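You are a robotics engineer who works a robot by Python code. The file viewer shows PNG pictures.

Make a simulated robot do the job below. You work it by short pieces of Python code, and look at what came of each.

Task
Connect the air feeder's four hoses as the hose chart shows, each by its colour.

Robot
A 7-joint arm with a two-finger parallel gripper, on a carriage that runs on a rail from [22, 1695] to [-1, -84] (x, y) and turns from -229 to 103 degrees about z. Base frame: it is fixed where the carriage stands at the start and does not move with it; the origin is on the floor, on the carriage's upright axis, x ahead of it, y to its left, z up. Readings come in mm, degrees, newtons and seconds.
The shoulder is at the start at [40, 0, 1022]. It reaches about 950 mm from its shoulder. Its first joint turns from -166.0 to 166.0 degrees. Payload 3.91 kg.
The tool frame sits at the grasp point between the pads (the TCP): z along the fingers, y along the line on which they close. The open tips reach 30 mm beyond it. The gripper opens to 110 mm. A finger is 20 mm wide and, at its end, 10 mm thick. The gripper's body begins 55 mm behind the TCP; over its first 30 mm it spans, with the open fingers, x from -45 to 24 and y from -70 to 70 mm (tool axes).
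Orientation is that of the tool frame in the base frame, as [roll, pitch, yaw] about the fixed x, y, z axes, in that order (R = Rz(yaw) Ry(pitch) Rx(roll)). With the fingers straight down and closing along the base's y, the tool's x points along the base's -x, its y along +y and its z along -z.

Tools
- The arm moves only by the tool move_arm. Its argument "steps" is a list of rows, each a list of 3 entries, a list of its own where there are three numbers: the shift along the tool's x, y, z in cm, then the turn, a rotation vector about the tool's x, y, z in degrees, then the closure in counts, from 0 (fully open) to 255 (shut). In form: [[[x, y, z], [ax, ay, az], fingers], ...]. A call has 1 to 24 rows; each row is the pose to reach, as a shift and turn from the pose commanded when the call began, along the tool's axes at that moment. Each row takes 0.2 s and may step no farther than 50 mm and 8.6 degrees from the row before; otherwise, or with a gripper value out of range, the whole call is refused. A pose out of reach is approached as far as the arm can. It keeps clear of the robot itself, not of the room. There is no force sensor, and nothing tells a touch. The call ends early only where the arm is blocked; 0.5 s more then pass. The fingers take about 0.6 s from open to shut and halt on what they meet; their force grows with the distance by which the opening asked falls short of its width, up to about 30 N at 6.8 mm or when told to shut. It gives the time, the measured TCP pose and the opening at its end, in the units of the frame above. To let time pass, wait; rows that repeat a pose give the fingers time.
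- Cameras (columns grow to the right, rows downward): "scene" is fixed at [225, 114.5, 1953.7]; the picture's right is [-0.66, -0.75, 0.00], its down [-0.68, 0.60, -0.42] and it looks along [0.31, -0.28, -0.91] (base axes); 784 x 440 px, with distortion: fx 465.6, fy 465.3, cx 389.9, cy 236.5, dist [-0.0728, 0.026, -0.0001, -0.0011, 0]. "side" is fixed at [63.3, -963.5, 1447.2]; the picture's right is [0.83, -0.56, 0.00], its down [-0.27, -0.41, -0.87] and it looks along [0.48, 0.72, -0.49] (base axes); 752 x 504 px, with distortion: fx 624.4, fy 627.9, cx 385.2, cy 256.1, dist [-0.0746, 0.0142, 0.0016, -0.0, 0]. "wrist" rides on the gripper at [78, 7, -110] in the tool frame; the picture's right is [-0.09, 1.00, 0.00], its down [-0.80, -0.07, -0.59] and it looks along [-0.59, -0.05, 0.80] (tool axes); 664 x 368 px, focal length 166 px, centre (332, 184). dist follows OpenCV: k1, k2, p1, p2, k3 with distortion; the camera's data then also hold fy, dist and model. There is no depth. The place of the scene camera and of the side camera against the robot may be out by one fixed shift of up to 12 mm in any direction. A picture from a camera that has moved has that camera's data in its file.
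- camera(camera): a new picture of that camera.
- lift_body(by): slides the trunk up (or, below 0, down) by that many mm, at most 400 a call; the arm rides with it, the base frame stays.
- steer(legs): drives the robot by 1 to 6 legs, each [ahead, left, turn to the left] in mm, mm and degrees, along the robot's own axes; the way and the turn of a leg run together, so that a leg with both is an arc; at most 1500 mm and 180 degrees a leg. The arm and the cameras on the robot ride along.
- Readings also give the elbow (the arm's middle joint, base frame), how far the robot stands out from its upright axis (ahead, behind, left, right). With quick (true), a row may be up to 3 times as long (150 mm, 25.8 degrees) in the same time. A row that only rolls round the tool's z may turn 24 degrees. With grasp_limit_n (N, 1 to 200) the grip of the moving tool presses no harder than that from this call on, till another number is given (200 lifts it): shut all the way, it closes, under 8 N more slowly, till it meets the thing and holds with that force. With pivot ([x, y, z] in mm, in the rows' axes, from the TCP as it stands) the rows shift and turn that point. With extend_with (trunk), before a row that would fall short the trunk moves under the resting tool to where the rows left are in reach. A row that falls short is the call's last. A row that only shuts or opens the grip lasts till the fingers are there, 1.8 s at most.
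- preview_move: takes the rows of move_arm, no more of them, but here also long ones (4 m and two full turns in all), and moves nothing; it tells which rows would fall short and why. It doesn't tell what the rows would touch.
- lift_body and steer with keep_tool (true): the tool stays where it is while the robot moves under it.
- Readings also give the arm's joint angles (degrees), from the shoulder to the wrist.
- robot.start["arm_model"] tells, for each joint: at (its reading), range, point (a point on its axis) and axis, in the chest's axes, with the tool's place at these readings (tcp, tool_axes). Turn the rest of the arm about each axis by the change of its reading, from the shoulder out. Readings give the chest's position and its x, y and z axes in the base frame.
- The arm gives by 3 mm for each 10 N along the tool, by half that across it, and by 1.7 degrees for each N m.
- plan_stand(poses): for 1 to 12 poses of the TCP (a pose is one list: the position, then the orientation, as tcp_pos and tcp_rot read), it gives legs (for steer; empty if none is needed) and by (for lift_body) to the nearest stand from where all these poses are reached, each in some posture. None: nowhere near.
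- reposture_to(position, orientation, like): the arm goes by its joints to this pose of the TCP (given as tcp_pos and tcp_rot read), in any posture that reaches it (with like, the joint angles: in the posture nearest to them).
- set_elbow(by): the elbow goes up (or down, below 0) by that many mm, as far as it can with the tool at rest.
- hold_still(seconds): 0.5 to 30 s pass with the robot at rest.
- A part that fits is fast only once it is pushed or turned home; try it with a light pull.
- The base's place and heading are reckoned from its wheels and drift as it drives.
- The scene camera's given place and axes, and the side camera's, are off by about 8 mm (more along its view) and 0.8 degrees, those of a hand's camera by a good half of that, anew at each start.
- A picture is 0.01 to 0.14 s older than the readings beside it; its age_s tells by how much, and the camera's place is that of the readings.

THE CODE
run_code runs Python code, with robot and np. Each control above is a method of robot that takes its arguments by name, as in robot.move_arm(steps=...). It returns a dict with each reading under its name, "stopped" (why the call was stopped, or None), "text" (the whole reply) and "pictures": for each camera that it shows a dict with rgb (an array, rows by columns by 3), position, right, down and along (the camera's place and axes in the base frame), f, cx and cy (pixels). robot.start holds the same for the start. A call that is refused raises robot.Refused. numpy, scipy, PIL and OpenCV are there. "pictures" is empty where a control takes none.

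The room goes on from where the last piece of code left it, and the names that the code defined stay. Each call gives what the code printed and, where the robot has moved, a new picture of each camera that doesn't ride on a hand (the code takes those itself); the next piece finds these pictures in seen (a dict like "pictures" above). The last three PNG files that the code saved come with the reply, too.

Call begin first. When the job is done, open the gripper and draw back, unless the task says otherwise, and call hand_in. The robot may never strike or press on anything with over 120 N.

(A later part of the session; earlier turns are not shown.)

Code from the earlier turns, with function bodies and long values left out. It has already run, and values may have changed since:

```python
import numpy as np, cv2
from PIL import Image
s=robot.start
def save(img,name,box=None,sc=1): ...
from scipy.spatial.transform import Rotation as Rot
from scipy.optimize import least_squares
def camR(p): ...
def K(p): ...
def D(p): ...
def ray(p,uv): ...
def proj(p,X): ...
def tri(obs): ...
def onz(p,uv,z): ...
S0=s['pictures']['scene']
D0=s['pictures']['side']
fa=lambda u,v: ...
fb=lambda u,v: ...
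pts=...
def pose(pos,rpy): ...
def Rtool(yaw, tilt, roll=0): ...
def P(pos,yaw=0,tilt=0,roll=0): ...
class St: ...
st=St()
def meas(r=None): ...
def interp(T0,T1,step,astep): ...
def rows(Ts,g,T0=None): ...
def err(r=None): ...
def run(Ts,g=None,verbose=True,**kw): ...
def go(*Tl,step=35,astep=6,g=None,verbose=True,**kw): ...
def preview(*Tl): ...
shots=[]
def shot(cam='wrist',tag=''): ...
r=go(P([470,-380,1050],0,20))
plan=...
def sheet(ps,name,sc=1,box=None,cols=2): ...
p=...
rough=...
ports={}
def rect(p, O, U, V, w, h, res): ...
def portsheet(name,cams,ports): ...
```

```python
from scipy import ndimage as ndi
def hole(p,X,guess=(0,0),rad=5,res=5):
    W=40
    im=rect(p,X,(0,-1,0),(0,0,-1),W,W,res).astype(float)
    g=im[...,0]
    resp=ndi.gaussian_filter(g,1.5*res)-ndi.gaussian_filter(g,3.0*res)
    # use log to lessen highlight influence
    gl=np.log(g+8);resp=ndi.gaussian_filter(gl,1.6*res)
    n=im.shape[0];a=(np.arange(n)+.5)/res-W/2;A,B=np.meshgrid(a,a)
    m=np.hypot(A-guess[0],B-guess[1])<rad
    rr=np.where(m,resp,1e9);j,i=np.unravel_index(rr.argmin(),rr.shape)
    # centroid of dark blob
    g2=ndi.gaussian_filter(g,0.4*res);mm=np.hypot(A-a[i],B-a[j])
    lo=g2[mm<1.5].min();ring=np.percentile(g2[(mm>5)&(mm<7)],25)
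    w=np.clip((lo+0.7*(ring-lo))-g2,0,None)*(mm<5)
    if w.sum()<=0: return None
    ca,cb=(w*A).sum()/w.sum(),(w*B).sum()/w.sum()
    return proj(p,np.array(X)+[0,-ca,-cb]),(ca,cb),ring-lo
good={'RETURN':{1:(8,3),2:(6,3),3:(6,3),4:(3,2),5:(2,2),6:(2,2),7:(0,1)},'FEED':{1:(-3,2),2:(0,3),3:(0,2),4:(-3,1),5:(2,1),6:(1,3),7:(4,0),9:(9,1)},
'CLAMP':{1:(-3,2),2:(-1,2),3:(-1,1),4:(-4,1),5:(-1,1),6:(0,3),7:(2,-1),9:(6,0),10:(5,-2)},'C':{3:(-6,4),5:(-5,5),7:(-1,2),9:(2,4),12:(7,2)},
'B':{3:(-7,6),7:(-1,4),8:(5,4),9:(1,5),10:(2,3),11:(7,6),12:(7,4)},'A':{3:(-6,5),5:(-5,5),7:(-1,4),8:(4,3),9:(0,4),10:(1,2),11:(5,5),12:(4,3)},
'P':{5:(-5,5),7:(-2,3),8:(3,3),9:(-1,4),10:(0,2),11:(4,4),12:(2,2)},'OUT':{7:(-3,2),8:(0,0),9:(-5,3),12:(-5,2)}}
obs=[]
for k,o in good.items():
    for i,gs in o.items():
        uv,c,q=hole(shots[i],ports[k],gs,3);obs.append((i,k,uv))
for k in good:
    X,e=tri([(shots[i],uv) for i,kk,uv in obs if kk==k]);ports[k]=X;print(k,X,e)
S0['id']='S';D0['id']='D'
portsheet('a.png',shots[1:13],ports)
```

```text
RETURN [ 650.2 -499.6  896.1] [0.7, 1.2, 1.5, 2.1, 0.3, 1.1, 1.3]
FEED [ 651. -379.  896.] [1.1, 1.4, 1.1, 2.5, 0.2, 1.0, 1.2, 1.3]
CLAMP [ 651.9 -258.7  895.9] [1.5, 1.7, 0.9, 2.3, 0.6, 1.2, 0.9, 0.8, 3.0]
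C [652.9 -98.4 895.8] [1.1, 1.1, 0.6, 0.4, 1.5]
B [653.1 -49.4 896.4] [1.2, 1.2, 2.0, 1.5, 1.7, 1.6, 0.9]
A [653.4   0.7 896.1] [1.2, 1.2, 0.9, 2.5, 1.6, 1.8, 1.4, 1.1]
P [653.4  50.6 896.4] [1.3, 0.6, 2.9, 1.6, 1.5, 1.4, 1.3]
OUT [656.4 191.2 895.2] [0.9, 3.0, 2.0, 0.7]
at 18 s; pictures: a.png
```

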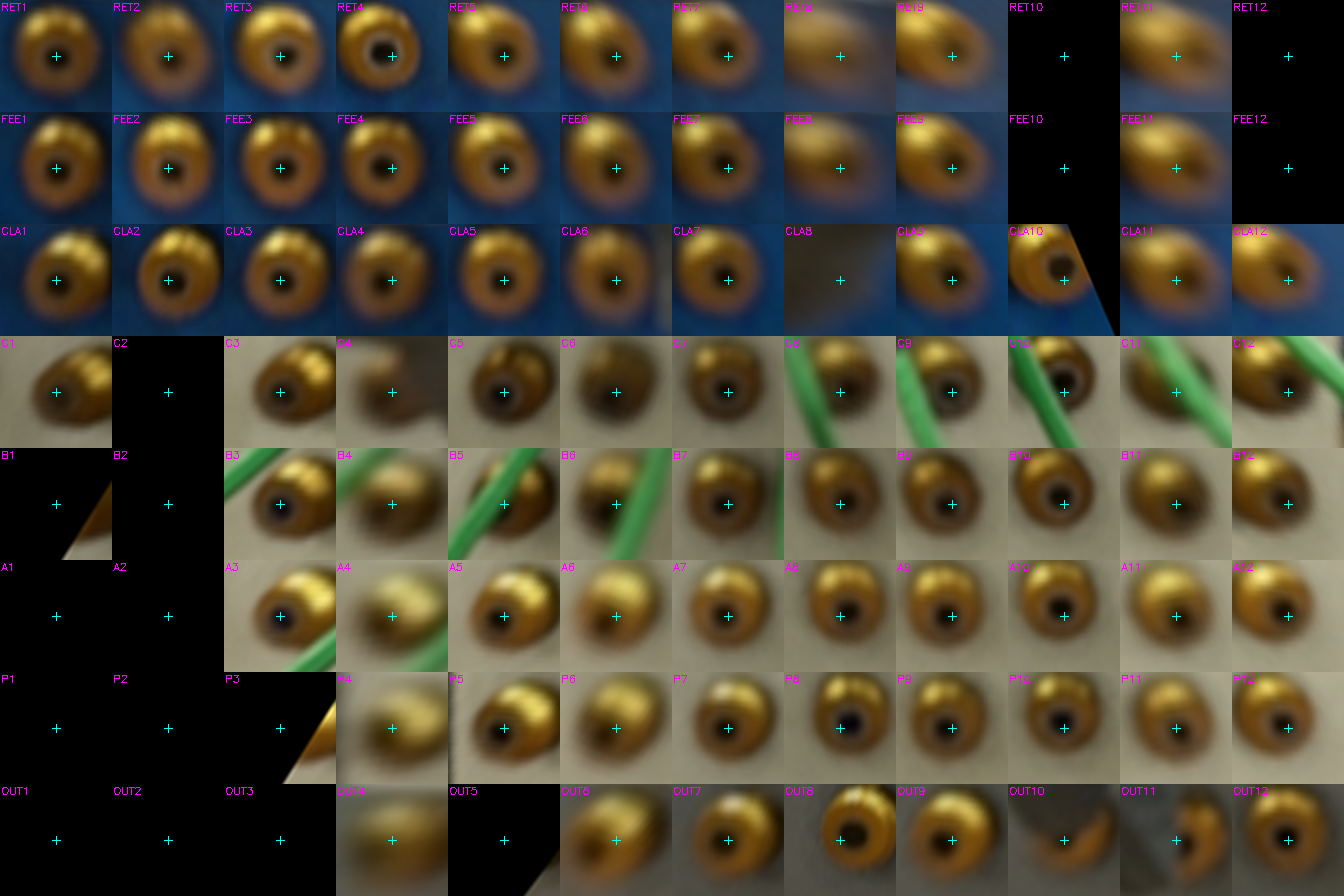

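```python
def camT(p):
    T=np.eye(4);u,_,vt=np.linalg.svd(camR(p).T);T[:3,:3]=u@vt;T[:3,3]=p['position'];return T
def dT(v):
    T=np.eye(4);T[:3,3]=v[:3];T[:3,:3]=Rot.from_rotvec(v[3:6],degrees=True).as_matrix();return T
def vT(T): return np.r_[T[:3,3],Rot.from_matrix(T[:3,:3]).as_rotvec(degrees=True)]
def avgT(Ts,w):
    w=np.array(w,float)/sum(w);return Ts[0]@dT(sum(wi*vT(np.linalg.inv(Ts[0])@T) for wi,T in zip(w,Ts)))
X0=avgT([np.linalg.inv(p['Tm'])@camT(p) for p in shots],[1]*len(shots));print(np.round(X0,4).tolist())
def toolT(p): return avgT([p['Tm'],camT(p)@np.linalg.inv(X0),p['Tc']],[1,1,0.7])
def withT(p,T):
    q=dict(p);q['position']=T[:3,3].copy();q['right'],q['down'],q['along']=T[:3,0],T[:3,1],T[:3,2];return q
def pj(T,X,f=166.2,cx=332,cy=184):
    c=(X-T[:3,3])@T[:3,:3];return np.stack([c[...,0]/c[...,2]*f+cx,c[...,1]/c[...,2]*f+cy],-1)
from scipy.sparse import lil_matrix
def BA(obs,pts0,tex=None,zt0=850):
    ids=sorted({o[0] for o in obs}|({o[0] for o in tex[1]} if tex else set()));names=list(pts0)
    T0={i:toolT(shots[i]) for i in ids};ii={i:n for n,i in enumerate(ids)};ni={k:n for n,k in enumerate(names)}
    nt=len(tex[0]) if tex else 0
    x0=np.r_[np.zeros(6),np.zeros(6*len(ids)),np.array([pts0[k] for k in names]).ravel(),zt0,(np.array(tex[0]).ravel() if tex else [])]
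    a=6+6*len(ids);b=a+3*len(names)
    oi=np.array([ii[o[0]] for o in obs]);ok=np.array([ni[o[1]] for o in obs]);ou=np.array([o[2] for o in obs])
    if tex: ti=np.array([ii[o[0]] for o in tex[1]]);tk=np.array([o[1] for o in tex[1]]);tu=np.array([o[2] for o in tex[1]])
    def cams(x): return np.array([T0[i]@dT(x[6+6*n:12+6*n])@X0@dT(x[:6]) for n,i in enumerate(ids)])
    def pr(C,X):
        c=np.einsum('ni,nij->nj',X-C[:,:3,3],C[:,:3,:3]);return np.stack([c[:,0]/c[:,2]*166.2+332,c[:,1]/c[:,2]*166.2+184],-1)
    def f(x):
        C=cams(x);r=[(pr(C[oi],x[a:b].reshape(-1,3)[ok])-ou).ravel()/0.25]
        if tex:
            Q=np.c_[x[b+1:].reshape(-1,2),np.full(nt,x[b])];r.append((pr(C[ti],Q[tk])-tu).ravel()/0.4)
        else: r.append([x[b]-zt0])
        r.append(x[:6]/[4,4,4,.5,.5,.5]);r.append((x[6:a].reshape(-1,6)/[.6,.6,.6,.1,.1,.1]).ravel())
        return np.concatenate(r)
    R=least_squares(f,x0,loss='soft_l1',f_scale=2,max_nfev=30);x=R.x
    cov=np.linalg.pinv(R.jac.T@R.jac);sd=np.sqrt(np.diag(cov))
    print('he',np.round(x[:6],2).tolist(),'sd',np.round(sd[:6],2).tolist(),'rms port px',np.std(R.fun[:2*len(obs)])*.25,'zt',x[b],sd[b])
    if tex: print('rms tex',np.std(R.fun[2*len(obs):2*len(obs)+2*len(tu)])*.4)
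    pts={k:x[a+3*n:a+3*n+3] for n,k in enumerate(names)}
    for n,k in enumerate(names): print(k,pts[k],sd[a+3*n:a+3*n+3])
    C=cams(x)
    return X0@dT(x[:6]),pts,{i:withT(shots[i],C[n]) for n,i in enumerate(ids)},x[b],x[6:a].reshape(-1,6)
XC,ports,cal,_,dv=BA(obs,ports)
print(np.round(dv,2).tolist())
def top(p,z,c=(520,-150),w=900,h=340,res=1.5): return rect(p,(c[0],c[1],z),(0,-1,0),(-1,0,0),w,h,res)
Image.fromarray(np.vstack([top(cal[i],846) for i in (3,6,11)])).save('a.png')
```

```text
[[-0.0881, -0.8009, -0.5923, 77.6021], [0.9961, -0.0708, -0.0525, 6.8948], [0.0001, -0.5946, 0.804, -110.005], [0.0, 0.0, 0.0, 1.0]]
he [-3.35, 1.96, -6.51, -0.5, -0.07, 0.31] sd [1.04, 1.98, 1.12, 0.19, 0.11, 0.07] rms port px 0.05244893859320537 zt 850.0 1.0
RETURN [ 644.  -502.5  901.9] [1.4 1.2 2.2]
FEED [ 645.4 -382.4  902. ] [1.1 1.2 2.1]
CLAMP [ 646.9 -262.4  901.9] [1.  1.2 2. ]
C [ 648.8 -102.2  901.9] [1.  1.2 1.9]
B [649.4 -52.3 902.1] [1.  1.2 1.9]
A [650.   -2.1 902. ] [1.1 1.2 1.9]
P [650.5  47.9 902.2] [1.1 1.2 1.9]
OUT [652.1 187.9 902.5] [1.5 1.2 2. ]
[[0.65, 0.94, -0.19, -0.07, 0.03, -0.03], [-0.24, -0.23, -0.12, 0.01, -0.02, -0.01], [-0.17, -0.02, 0.35, 0.0, -0.01, -0.0], [-0.02, -0.41, -0.27, 0.03, -0.01, 0.02], [-0.42, -0.54, 0.44, 0.04, -0.02, -0.01], [-0.24, 0.39, -0.32, 0.03, -0.03, -0.03], [0.71, -0.07, -0.18, 0.0, 0.04, 0.07], [0.32, 0.28, -0.32, -0.04, 0.01, -0.05], [-0.3, -0.72, 0.72, -0.03, -0.01, 0.05], [-0.14, 1.17, 0.13, -0.03, -0.0, -0.02], [-0.31, -0.1, -0.11, 0.01, -0.03, -0.0], [0.33, -0.4, -0.13, 0.03, 0.01, 0.02]]
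at 18 s; pictures: a.png
```

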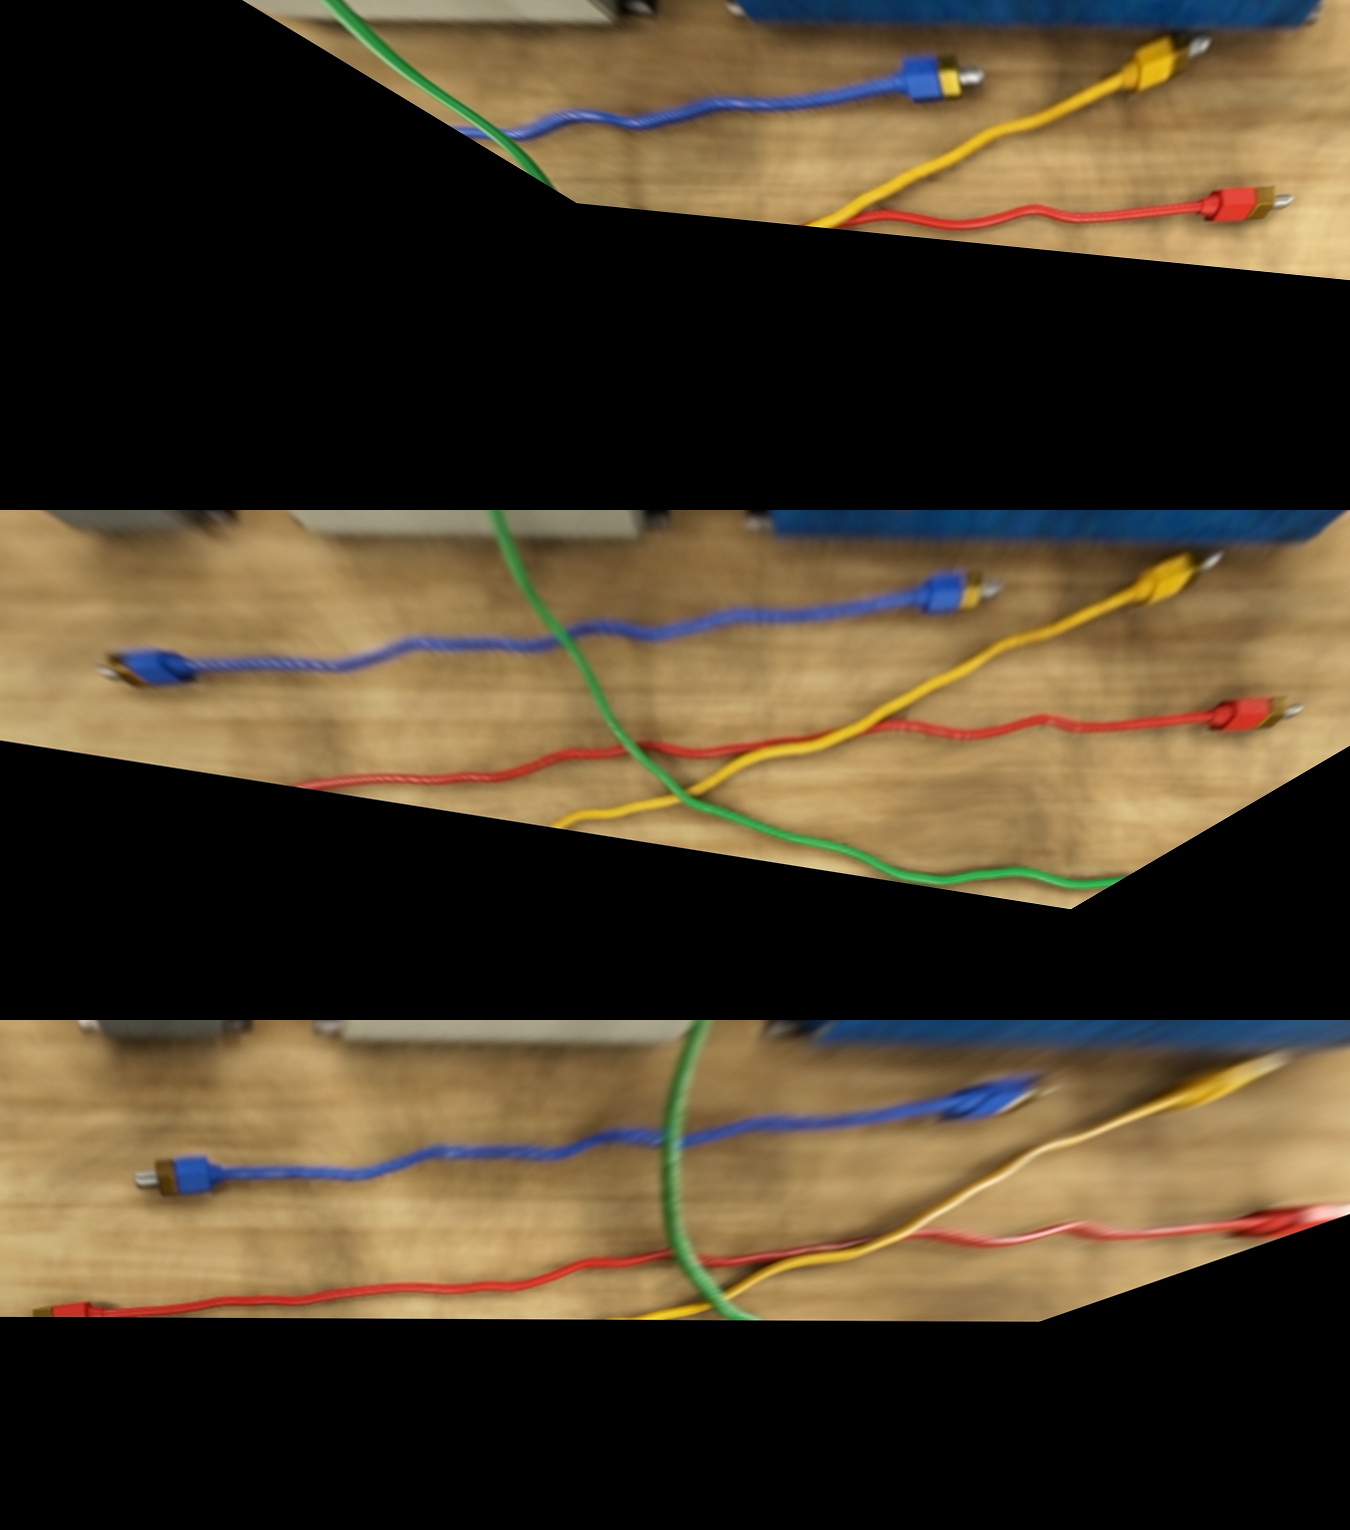

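```python
plan=[P([500,160,970],90,20),P([470,60,1010],90,0),P([520,60,1010],45,15),P([520,-20,1030],-60,15),P([500,-250,1000],-90,10),P([500,-460,960],-90,20),P([540,-430,1010],-50,0),P([560,-380,1030],0,5),P([510,-300,1000],60,20)]
print(preview(*plan))
n0=len(shots)
for T in plan:
    go(T,astep=8); shot(tag='survey')
sheet(shots[n0:],'a.png',1,(0,0,664,240),2)
save(shots[n0]['rgb'],'b.png',(220,120,480,250),5)
```

```text
every row is in reach
t 20.9 pos [500.0, 158.0, 970.8] err [ 0.  -2.   0.8] [ 0.2 -0.1  0.3] open 109.9 q [6.1, 21.7, 20.5, 109.5, 16.9, 46.8, -88.8]
t 22.2 pos [471.3, 58.8, 1010.0] err [ 1.3 -1.2  0. ] [ 0.2  0.1 -0.1] open 109.9 q [3.7, 12.2, 12.8, 112.3, -3.0, 55.9, -79.6]
t 23.8 pos [519.9, 60.6, 1009.5] err [-0.1  0.6 -0.5] [-0.   0.3 -0.1] open 109.9 q [4.2, 13.8, 8.2, 111.2, 11.3, 44.6, -48.6]
t 27.0 pos [520.3, -20.9, 1029.6] err [ 0.3 -0.9 -0.4] [ 0.3 -0.2 -0. ] open 109.9 q [-15.5, 14.2, -14.5, 107.5, -11.9, 52.1, 68.6]
t 28.9 pos [497.5, -250.3, 1000.3] err [-2.5 -0.3  0.3] [ 0.2 -0.  -0.2] open 109.9 q [5.1, 24.3, -25.9, 99.2, 2.1, 54.0, 60.5]
t 30.8 pos [500.8, -458.9, 961.0] err [0.8 1.1 1. ] [-0.2  0.2 -0.2] open 109.9 q [23.4, 41.8, -26.9, 79.5, 3.6, 48.3, 46.0]
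t 32.6 pos [538.2, -428.7, 1008.9] err [-1.8  1.3 -1.1] [-0.2  0.1 -0.2] open 109.9 q [35.9, 46.0, -9.7, 57.5, 7.0, 76.9, 6.0]
t 34.4 pos [560.1, -379.6, 1029.3] err [ 0.1  0.4 -0.7] [ 0.1 -0.1  0.2] open 109.9 q [38.1, 39.7, 1.8, 65.1, 2.0, 71.2, -37.5]
t 36.5 pos [509.7, -299.2, 999.3] err [-0.3  0.8 -0.7] [-0.3  0.1  0.1] open 109.9 q [54.7, 32.6, 21.9, 86.8, 8.9, 64.7, -99.8]
at 36 s; pictures: scene, side, a.png, b.png
```

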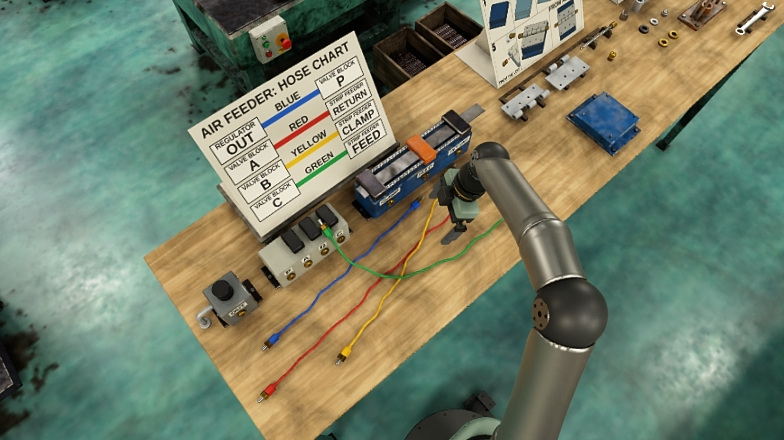

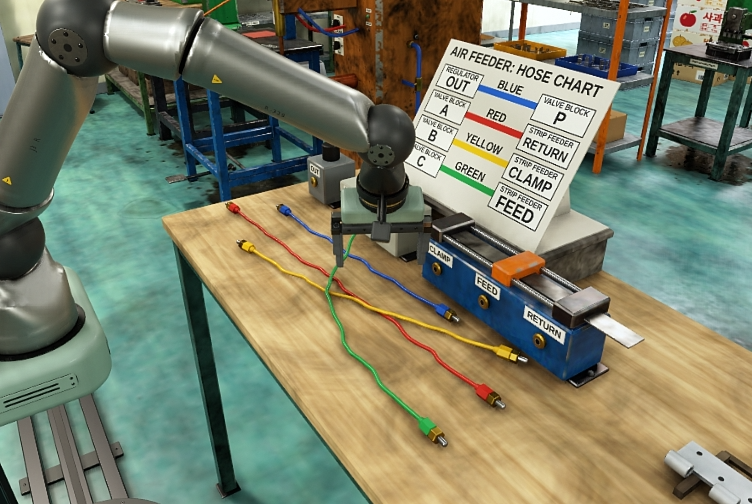

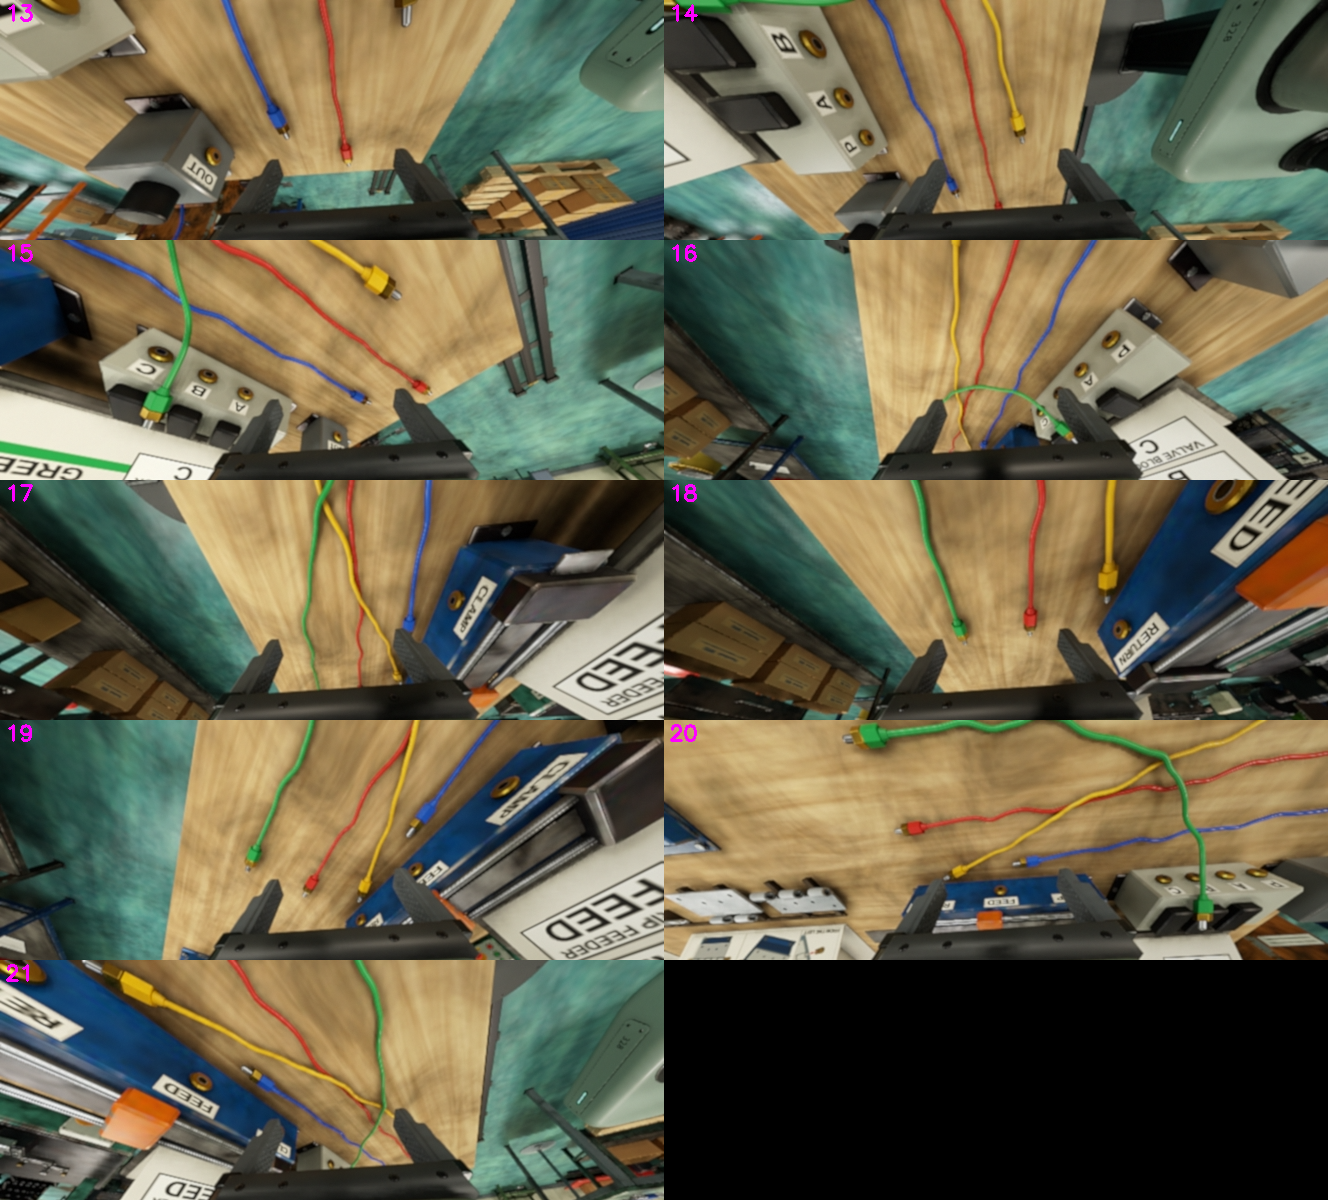

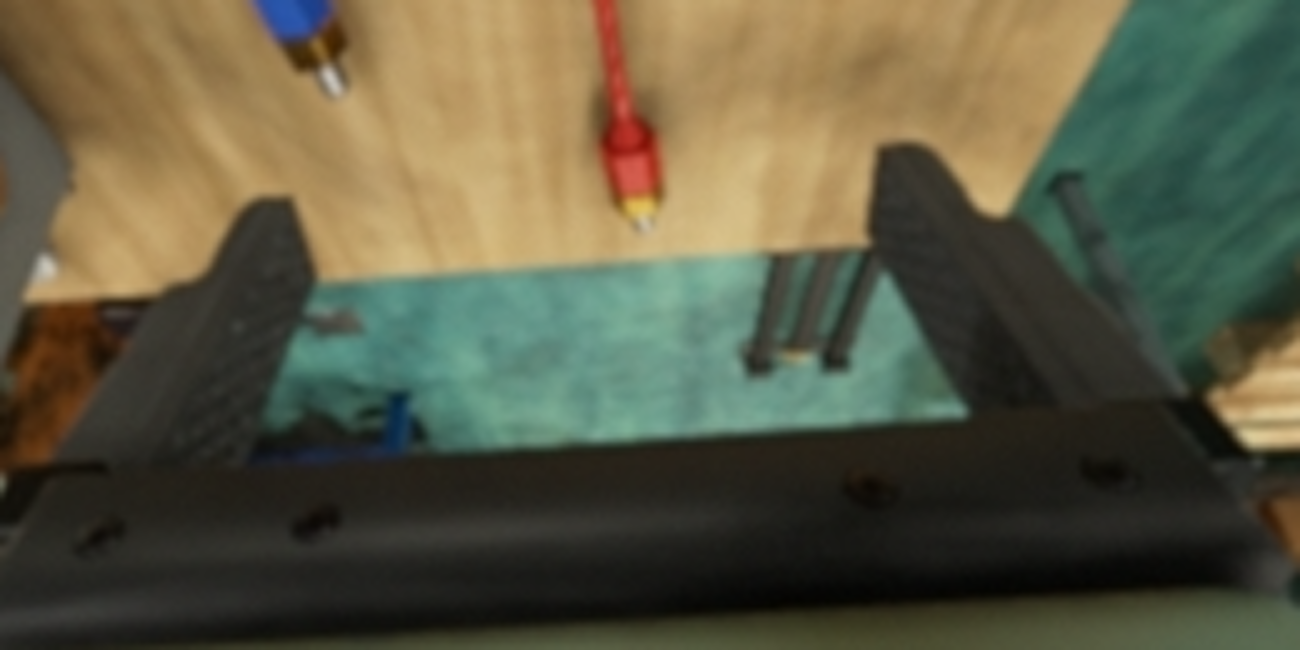

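```python
def wc(p): return withT(p,toolT(p)@XC)
new={13:['OUT'],14:['B','A','P'],15:['C','B','A'],16:['P','A'],17:['CLAMP'],18:['RETURN'],19:['CLAMP','FEED'],20:['FEED'],21:['FEED']}
ims=[]
obs=[o for o in obs if o[0]<13]
for i,ks in new.items():
    for k in ks:
        q=wc(shots[i]);uv,c,ct=hole(q,ports[k],(0,0),4);print(i,k,np.array(c),round(ct));obs.append((i,k,uv))
        im=rect(q,ports[k],(0,-1,0),(0,0,-1),32,32,3.5).copy();cv2.drawMarker(im,(int(56+c[0]*3.5),int(56+c[1]*3.5)),(0,255,255),0,8,1);ims.append(im)
Image.fromarray(np.hstack(ims)).save('a.png')
XC,ports,cal,_,dv=BA(obs,ports)
# plane sweep for bench height
def woodmask(im):
    f=im.astype(float)+1;r,g,b=f[...,0],f[...,1],f[...,2]
    m=(g/r>0.68)&(g/r<0.9)&(b/r>0.36)&(b/r<0.68)&(r>70)
    return ndi.binary_erosion(ndi.binary_opening(m,iterations=2),iterations=8)
def hp(im,m):
    g=np.log(im[...,0].astype(float)+im[...,1]+1);w=m.astype(float)
    return (ndi.gaussian_filter(g*w,1.5)/(ndi.gaussian_filter(w,1.5)+1e-6)-ndi.gaussian_filter(g*w,7)/(ndi.gaussian_filter(w,7)+1e-6))*w
for z in range(840,864,2):
    H=[];M=[]
    for i in range(1,22):
        im=top(cal[i],z,(510,-150),840,240,1);m=woodmask(im)
        yy,xx=np.meshgrid(-150-(np.arange(840)-419.5),510-(np.arange(240)-119.5))
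        m&=np.hypot(xx-cal[i]['position'][0],yy-cal[i]['position'][1])<230
        H.append(hp(im,m));M.append(m)
    H=np.array(H);M=np.array(M);n=M.sum(0)
    num=(H.sum(0)**2-(H**2).sum(0)).sum();den=((H**2).sum(0)*(n-1)).sum()
    print(z,round(num/den,3),end='; ')
def tip(Xt): return pj(XC,np.array(Xt,float))
im=cv2.resize(shots[13]['rgb'][120:250,220:480],None,fx=5,fy=5,interpolation=cv2.INTER_CUBIC)
for X in [(10,55,30),(-10,55,30),(10,-55,30),(-10,-55,30),(10,65,30),(10,-65,30),(10,55,0),(-10,55,0),(10,-55,0),(-10,-55,0)]:
    for XX,col in((XC,(0,255,0)),(X0,(255,0,0))):
        u=pj(XX,np.array(X,float));cv2.drawMarker(im,(int((u[0]-220+.5)*5),int((u[1]-120+.5)*5)),col,0,10,1)
Image.fromarray(im).save('b.png')
```

```text
13 OUT [-1.1  0.7] 72
14 B [-1.6  1.1] 51
14 A [-1.5  1. ] 61
14 P [-1.4  1. ] 60
15 C [-0.6 -1.2] 50
15 B [-0.7 -1. ] 61
15 A [-0. -1.] 64
16 P [ 0.9 -0.4] 62
16 A [ 0.9 -0. ] 59
17 CLAMP [0.5 0. ] 54
18 RETURN [1.4 0.7] 67
19 CLAMP [ 1.6 -1.1] 56
19 FEED [ 1.  -1.1] 53
20 FEED [ 0.3 -0.3] 38
21 FEED [-1.2  1.4] 84
he [-3.41, 0.2, -6.14, -0.48, -0.09, 0.31] sd [0.49, 1.0, 0.54, 0.15, 0.08, 0.06] rms port px 0.05460802145411185 zt 850.0 1.0
RETURN [ 643.5 -502.4  900.1] [0.8 0.7 1.1]
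FEED [ 645.  -382.4  900.2] [0.5 0.4 1. ]
CLAMP [ 646.6 -262.4  900.1] [0.4 0.4 0.9]
C [ 648.4 -102.2  900.1] [0.4 0.4 0.9]
B [649.1 -52.2 900.3] [0.4 0.4 0.9]
A [649.6  -2.2 900.2] [0.5 0.4 0.9]
P [650.3  47.8 900.4] [0.5 0.4 1. ]
OUT [652.  187.8 900.5] [0.9 0.7 1.1]
840 0.549; 842 0.632; 844 0.718; 846 0.801; 848 0.867; 850 0.902; 852 0.895; 854 0.849; 856 0.78; 858 0.7; 860 0.618; 862 0.54;
at 36 s; pictures: a.png, b.png
```

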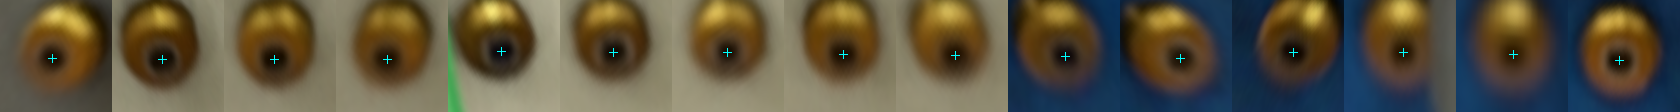

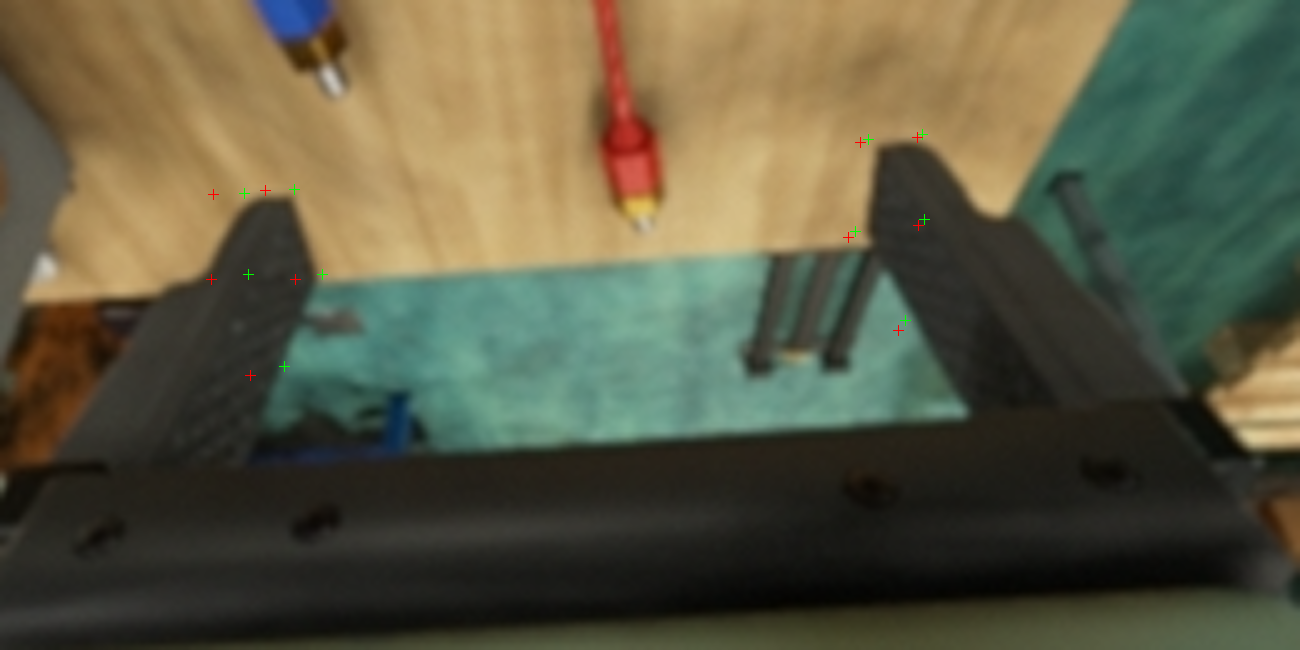

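```python
ZT=850.5
def grid(im,c,w,h,res,st_=10):
    im=np.ascontiguousarray(im).copy()
    # top view: right=-y, down=-x
    for y in np.arange(np.ceil((c[1]-w/2)/st_)*st_,c[1]+w/2,st_):
        u=int((c[1]+w/2-y)*res);cv2.line(im,(u,0),(u,6),(0,0,0),1);
        if y%(2*st_)==0: cv2.putText(im,str(int(y)),(u-12,18),0,.35,(0,0,0))
        for x in np.arange(np.ceil((c[0]-h/2)/st_)*st_,c[0]+h/2,st_):
            v=int((c[0]+h/2-x)*res);im[max(v-1,0):v+1,max(u-1,0):u+1]=(255,255,255)
    for x in np.arange(np.ceil((c[0]-h/2)/st_)*st_,c[0]+h/2,st_):
        v=int((c[0]+h/2-x)*res);cv2.putText(im,str(int(x)),(1,v+4),0,.35,(0,0,0))
    return im
def tv(p,z,c,w=90,h=50,res=5,st_=10):
    im=grid(top(p,z,c,w,h,res),c,w,h,res,st_);cv2.putText(im,str(p.get('id')),(30,im.shape[0]-6),0,.5,(255,0,255));return im
L=[((540,-510),(1,3,18)),((435,-520),(0,19,20)),((575,175),(11,12,13)),((435,70),(14,15,13)),((617,-325),(3,5,19))]
cal[0]=wc(shots[0])
Image.fromarray(np.vstack([np.hstack([tv(cal[i],ZT+9,c) for i in ids]) for c,ids in L])).save('a.png')
```

```text
at 36 s; pictures: a.png
```

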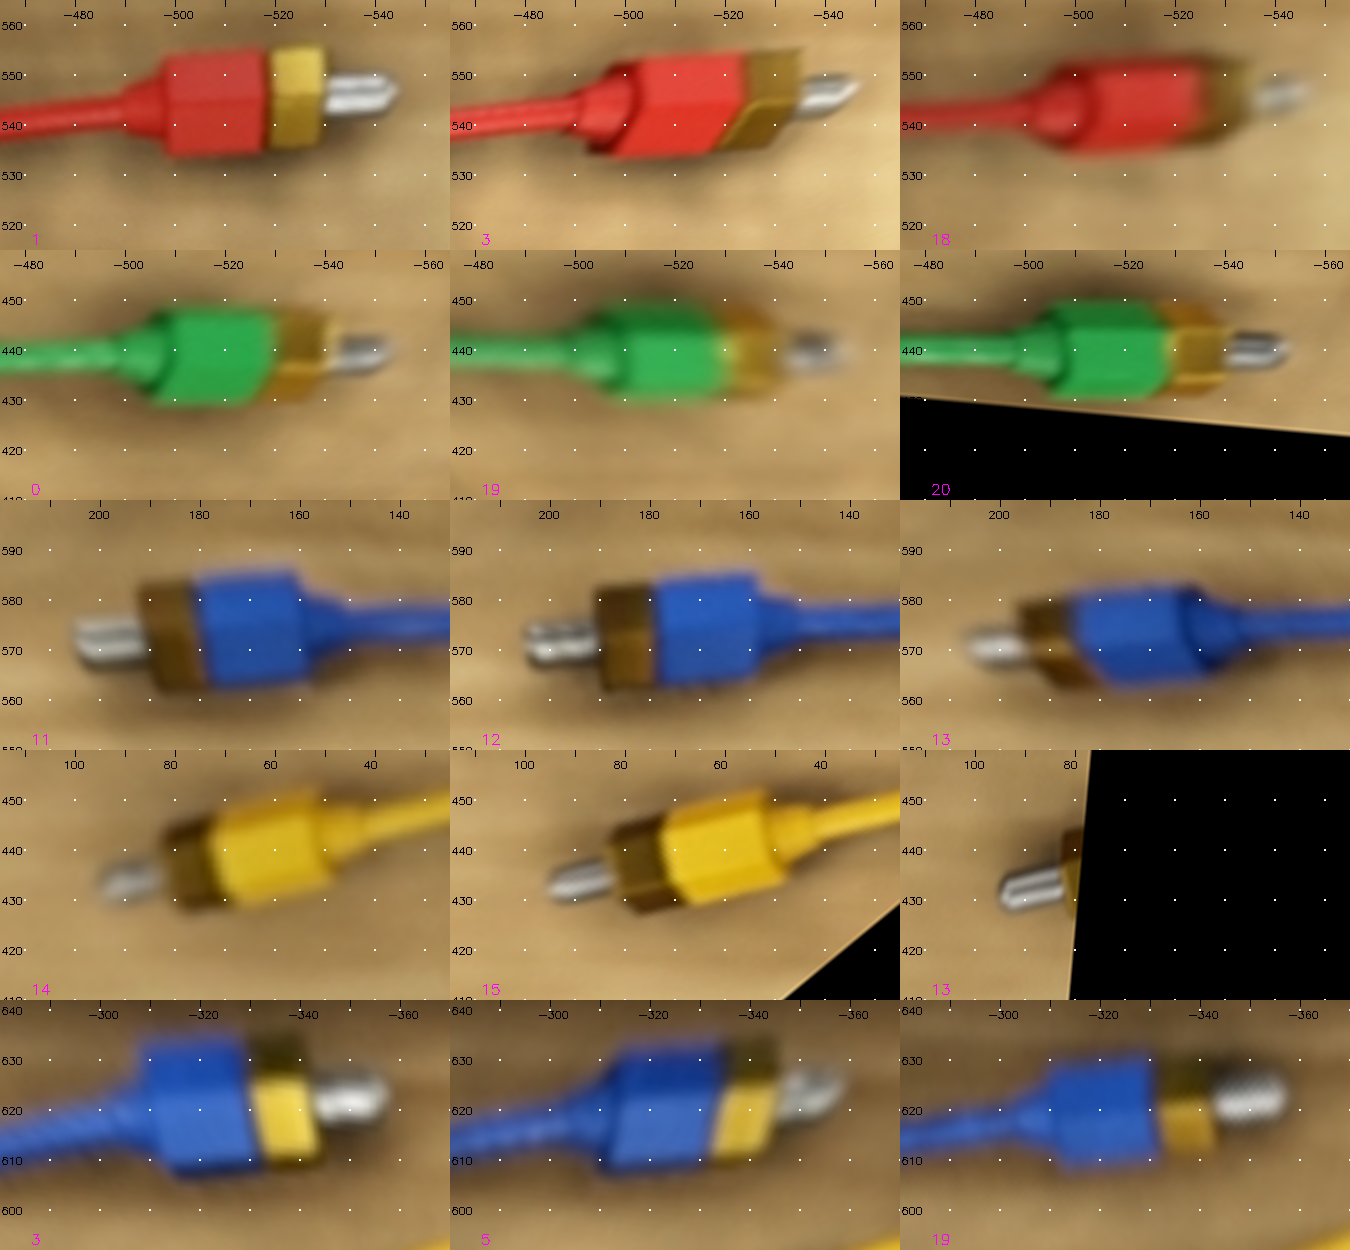

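```python
known={k:ports[k] for k in ports}
known.update({'redR_sl':(544.5,-508.5,858.5),'grnR_sl':(439.5,-516,858.5),'blueL_sl':(573,169,858.5),'yelL_sl':(439,61,858.5),'blueR_sl':(620,-321,858.5),
'redR_tip':(546.5,-544,858.5),'grnR_tip':(440,-552,858.5),'yelL_tip':(432,95,858.5),'blueR_tip':(622,-357,858.5)})
FT={}
def fitcam(p,ob,T0=None):
    T0=camT(p) if T0 is None else T0
    def f(x):
        q=withT(p,T0@dT(x));return np.r_[np.concatenate([(proj(q,X)-uv)/w for X,uv,w in ob]),x/[12,12,15,1,1,1]]
    R=least_squares(f,np.zeros(6),loss='soft_l1');print(R.x,np.std(R.fun[:-6]));return T0@dT(R.x)
for nm,p,j,ff in(('scene',S0,0,fa),('side',D0,1,fb)):
    FT[nm]=fitcam(p,[(np.array(known[k],float),np.array(ff(*pts[k][j])),.7) for k in known])
    q=withT(p,FT[nm])
    ob=[]
    for k in ports:
        uv,c,ct=hole(q,ports[k],(0,0),3);ob.append((ports[k],uv,.2));print(k,np.array(c),end=' ')
    # texture
    H=[];M=[]
    yy,xx=np.meshgrid(-150-(np.arange(840)-419.5),510-(np.arange(240)-119.5))
    for i in range(1,22):
        im=top(cal[i],ZT,(510,-150),840,240,1);m=woodmask(im)&(np.hypot(xx-cal[i]['position'][0],yy-cal[i]['position'][1])<230);H.append(hp(im,m));M.append(m)
    ref=np.sum(H,0)/(np.sum(M,0)+1e-6);rm=np.sum(M,0)>1
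    m=woodmask(top(q,ZT,(510,-150),840,240,1))&rm
    def f(x):
        qq=withT(p,FT[nm]@dT(x));h=hp(top(qq,ZT,(510,-150),840,240,1),m)
        return np.r_[((h-ref)[m][::7])/0.05,np.concatenate([(proj(qq,X)-uv)/w for X,uv,w in ob])]
    def jac(x):
        e=[1,1,1,.05,.05,.05];return np.array([(f(x+np.eye(6)[i]*e[i])-f(x-np.eye(6)[i]*e[i]))/2/e[i] for i in range(6)]).T
    R=least_squares(f,np.zeros(6),jac,max_nfev=15);print('\n',nm,R.x,np.std(f(np.zeros(6))),np.std(R.fun),R.fun[-16:]*.2);FT[nm]=FT[nm]@dT(R.x)
def fc(p,nm=None): return withT(p,FT[nm or p['cam']])
S0['cam']='scene';D0['cam']='side'
for k,(a,b) in pts.items(): print(k,*tri([(fc(S0),fa(*a)),(fc(D0),fb(*b))]))
def sv(p,y,c,w=120,h=100,res=4):
    # side view on plane y=const; right=+x, down=-z
    im=np.ascontiguousarray(rect(p,(c[0],y,c[1]),(1,0,0),(0,0,-1),w,h,res))
    for x in np.arange(np.ceil((c[0]-w/2)/10)*10,c[0]+w/2,10):
        u=int((x-c[0]+w/2)*res)
        if x%20==0: cv2.putText(im,str(int(x)),(u-12,12),0,.35,(255,0,255))
        for z in np.arange(np.ceil((c[1]-h/2)/10)*10,c[1]+h/2,10):
            v=int((c[1]+h/2-z)*res);im[max(v-1,0):v+1,max(u-1,0):u+1]=(255,255,255)
    for z in np.arange(np.ceil((c[1]-h/2)/10)*10,c[1]+h/2,10): cv2.putText(im,str(int(z)),(1,int((c[1]+h/2-z)*res)+4),0,.35,(255,0,255))
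    cv2.putText(im,str(p.get('id')),(30,im.shape[0]-6),0,.5,(255,0,255))
    return im
Image.fromarray(np.vstack([np.hstack([sv(p,-80,(665,950),110,100) for p in (fc(D0),cal[3],cal[12])]),np.hstack([tv(p,960,(665,-80),110,100,4) for p in (fc(S0),cal[15],cal[20])])])).save('a.png')
```

```text
[-2.7 17.8  8.9  0.3  0.1 -0.7] 1.1315876340940774
RETURN [3.4 4.9] FEED [1.9 4.9] CLAMP [1.2 5.9] C [0.8 6.3] B [1.7 6.4] A [0.1 6.3] P [-0.9  6.4] OUT [-0.5  6.5] 
 scene [ -5.  -13.9  -0.3  -0.6   0.2   0.1] 0.5198206426947521 0.2419309125279672 [-0.2 -0.1  0.1 -0.   0.2 -0.1  0.2  0.2 -0.2  0.5  0.3  0.3  0.6  0.1  0.4  0.6]
[ 5.6 17.7  3.4  0.3  0.2 -0.4] 0.8774963265575098
RETURN [-1.2  1.9] FEED [-1.4  2.2] CLAMP [-2.3  2.2] C [-3.4  2.5] B [-3.8  2.1] A [-4.1  2.6] P [-4.7  2.7] OUT [-5.4  2.6] 
 side [-1.8 -9.4 -2.6 -0.4  0.2  0.4] 0.4950319003096309 0.19350780438084614 [ 0.2  0.3  0.1  0.2  0.2  0.3  0.1  0.2  0.1  0.4  0.   0.2  0.   0.1 -0.2  0.1]
OUT [656.2 187.2 901.5] [0.4, 0.4]
P [654.3  47.5 900.4] [0.8, 0.8]
A [654.   -1.5 900.4] [0.9, 0.9]
B [653.9 -51.7 900.3] [0.8, 0.8]
C [ 653.1 -101.8  901. ] [1.0, 1.0]
CLAMP [ 650.2 -261.9  900.2] [0.9, 0.9]
FEED [ 648.9 -382.2  900.2] [0.8, 0.8]
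RETURN [ 647.4 -502.3  900.3] [1.2, 1.2]
blueR_tip [ 623.  -354.3  858.7] [1.3, 1.3]
blueR_sl [ 618.9 -318.9  860.1] [0.2, 0.2]
yelR_sl [ 623.7 -458.4  862.6] [0.1, 0.1]
redR_tip [ 546.4 -542.4  859.1] [0.8, 0.8]
redR_sl [ 542.5 -506.4  860.8] [0.0, 0.0]
grnR_tip [ 439.9 -551.   859.4] [0.6, 0.6]
grnR_sl [ 438.6 -515.3  862.9] [0.0, 0.0]
grnL_tip [693.3 -79.  976.8] [0.4, 0.4]
grnL_sl [665.6 -77.  956.1] [0.7, 0.7]
blueL_sl [572.4 166.7 861.9] [0.4, 0.4]
redL_sl [484.5 241.4 861.8] [0.4, 0.4]
yelL_sl [439.3  59.2 861.8] [0.0, 0.0]
yelL_tip [432.   91.5 861.6] [0.8, 0.8]
at 36 s; pictures: a.png
```

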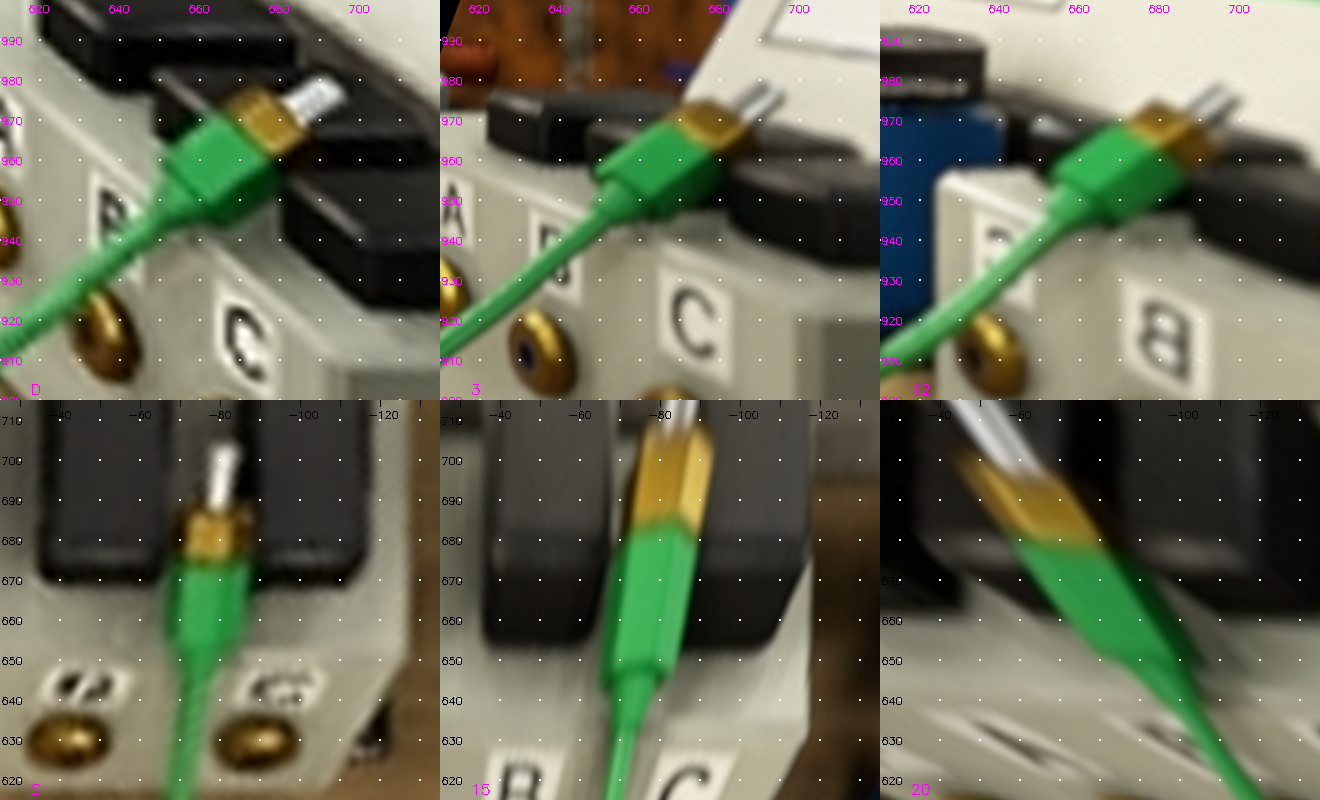

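```python
def cnt(mm): return int(round(255*(1-mm/110)))
def G(c,yaw,pitch=0,tilt=15,off=(0,0,25.5),back=0):
    # tool pose that has the sleeve centre c at 'off' in the tool frame
    T=P([0,0,0],yaw,tilt+pitch);T[:3,3]=np.array(c,float)-T[:3,:3]@(np.array(off,float)+[0,0,back]);return T
cG=np.array([667,-78,957.5])
n0=len(shots)
plan=[P([560,-180,1040],20,35),P([610,-140,1010],35,35),P([610,-20,1010],-35,35),G(cG,-3,34,back=50)]
print(preview(*plan))
go(plan[0],g=cnt(44),astep=8)
for T in plan[1:]: go(T,astep=8);shot(tag='green')
def portobs(p,q=None,names=None,rad=3,minc=30,maxd=330):
    q=q or wc(p);o=[]
    for k in (names or ports):
        uv=proj(q,ports[k]);d=ports[k]-q['position']
        if not(8<uv[0]<656 and 6<uv[1]<200) or np.linalg.norm(d)>maxd or d[0]/np.linalg.norm(d)<0.45: continue
        h=hole(q,ports[k],(0,0),rad)
        if h is not None and h[2]>minc and np.hypot(*h[1])<rad+.5: o.append((k,h[0],h[1]))
    return o
def loc(p,names=None,verbose=True):
    o=portobs(p,names=names);T0=toolT(p)
    def f(x):
        C=T0@dT(x)@XC
        return np.r_[np.concatenate([(pj(C,ports[k])-uv)/.15 for k,uv,_ in o]) if o else [],x/[.7,.7,.7,.1,.1,.1]]
    R=least_squares(f,np.zeros(6),loss='cauchy',f_scale=2);T=T0@dT(R.x)
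    q=withT(p,T@XC);q['T']=T
    if verbose: print(p['id'],[k for k,_,_ in o],'res',np.round(R.fun[:-6]*.15,2).tolist(),'tcp-cmd',T[:3,3]-p['Tc'][:3,3])
    return q
for p in shots[n0:]: cal[p['id']]=loc(p)
Image.fromarray(np.vstack([cv2.resize(p['rgb'][60:230,180:500],None,fx=3,fy=3,interpolation=cv2.INTER_CUBIC)[::-1,::-1] for p in shots[n0:]])).save('a.png')
def plugT(c,yaw,pitch=0,roll=0):
    T=np.eye(4);T[:3,:3]=Rot.from_euler('ZYX',[yaw,-pitch,roll],degrees=True).as_matrix();T[:3,3]=c;return T
def wire(im,q,Tp,box,sc,col=(255,255,255),R1=9.2,R2=8.6):
    def ring(x,r,n): a=np.arange(n)*2*np.pi/n;return np.c_[np.full(n,x),r*np.cos(a),r*np.sin(a)]
    def px(X): return ((proj(q,X@Tp[:3,:3].T+Tp[:3,3])-box[:2]+.5)*sc-.5)
    for x,r,n in((-10,R1,6),(10,R1,6),(22,R2,6),(22,3.5,16),(35,3.5,16),(-18,3.5,16)):
        cv2.polylines(im,[np.round(px(ring(x,r,n))*16).astype('i4')],True,col,1,cv2.LINE_AA,4)
    return im
def over(q,Tp,half=30,size=420,**kw):
    c=proj(q,Tp[:3,3]+8*Tp[:3,0]);d=(Tp[:3,3]-q['position'])@q['along'];h=max(6,int(half*1.2*q['f']/d))
    box=np.array([int(c[0])-h,int(c[1])-h]);sc=size/(2*h)
    M=np.array([[sc,0,(-box[0]+.5)*sc-.5],[0,sc,(-box[1]+.5)*sc-.5]])
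    im=cv2.warpAffine(q['rgb'],M,(size,size),flags=cv2.INTER_CUBIC);wire(im,q,Tp,box,sc,**kw)
    cv2.putText(im,str(q.get('id')),(5,18),0,.6,(255,0,255));return im
Tp=plugT(cG,-3,34,30)
Image.fromarray(np.vstack([np.hstack([over(cal[p['id']],Tp) for p in shots[n0:]]),np.hstack([over(q,Tp) for q in (fc(D0),fc(S0),cal[3])])])).save('b.png')
```

```text
every row is in reach
t 38.1 pos [556.4, -180.3, 1041.2] err [-3.6 -0.3  1.2] [ 0.3  0.  -0.2] open 44.1 q [49.1, 17.4, 24.4, 107.5, 31.7, 35.9, -69.3]
t 39.1 pos [607.3, -138.3, 1008.9] err [-2.7  1.7 -1.1] [-0.1  0.2  0.1] open 44.1 q [44.4, 27.3, 27.1, 99.5, 26.9, 39.0, -75.9]
t 41.3 pos [610.2, -20.8, 1009.0] err [ 0.2 -0.8 -1. ] [ 0.1 -0.2  0.1] open 44.1 q [-41.5, 26.2, -45.1, 107.4, -7.2, 25.1, 45.0]
t 43.0 pos [611.9, -76.0, 1005.7] err [ 1.8 -1.  -1.3] [-0.1  0.  -0.1] open 44.1 q [18.6, 17.2, 10.7, 119.4, -19.4, -5.4, 13.5]
22 ['CLAMP', 'C'] res [-0.02, -0.02, 0.08, 0.02] tcp-cmd [-4.4  1.5 -1.1]
23 ['B', 'A', 'P'] res [0.07, -0.02, -0.04, 0.08, -0.02, -0.08] tcp-cmd [-0.2 -0.2 -1.2]
24 ['CLAMP', 'C', 'B', 'A', 'P'] res [0.01, -0.02, 0.0, -0.12, -0.02, 0.06, -0.01, 0.02, -0.0, 0.01] tcp-cmd [ 1.6 -0.9 -1.3]
at 43 s; pictures: scene, side, a.png, b.png
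```

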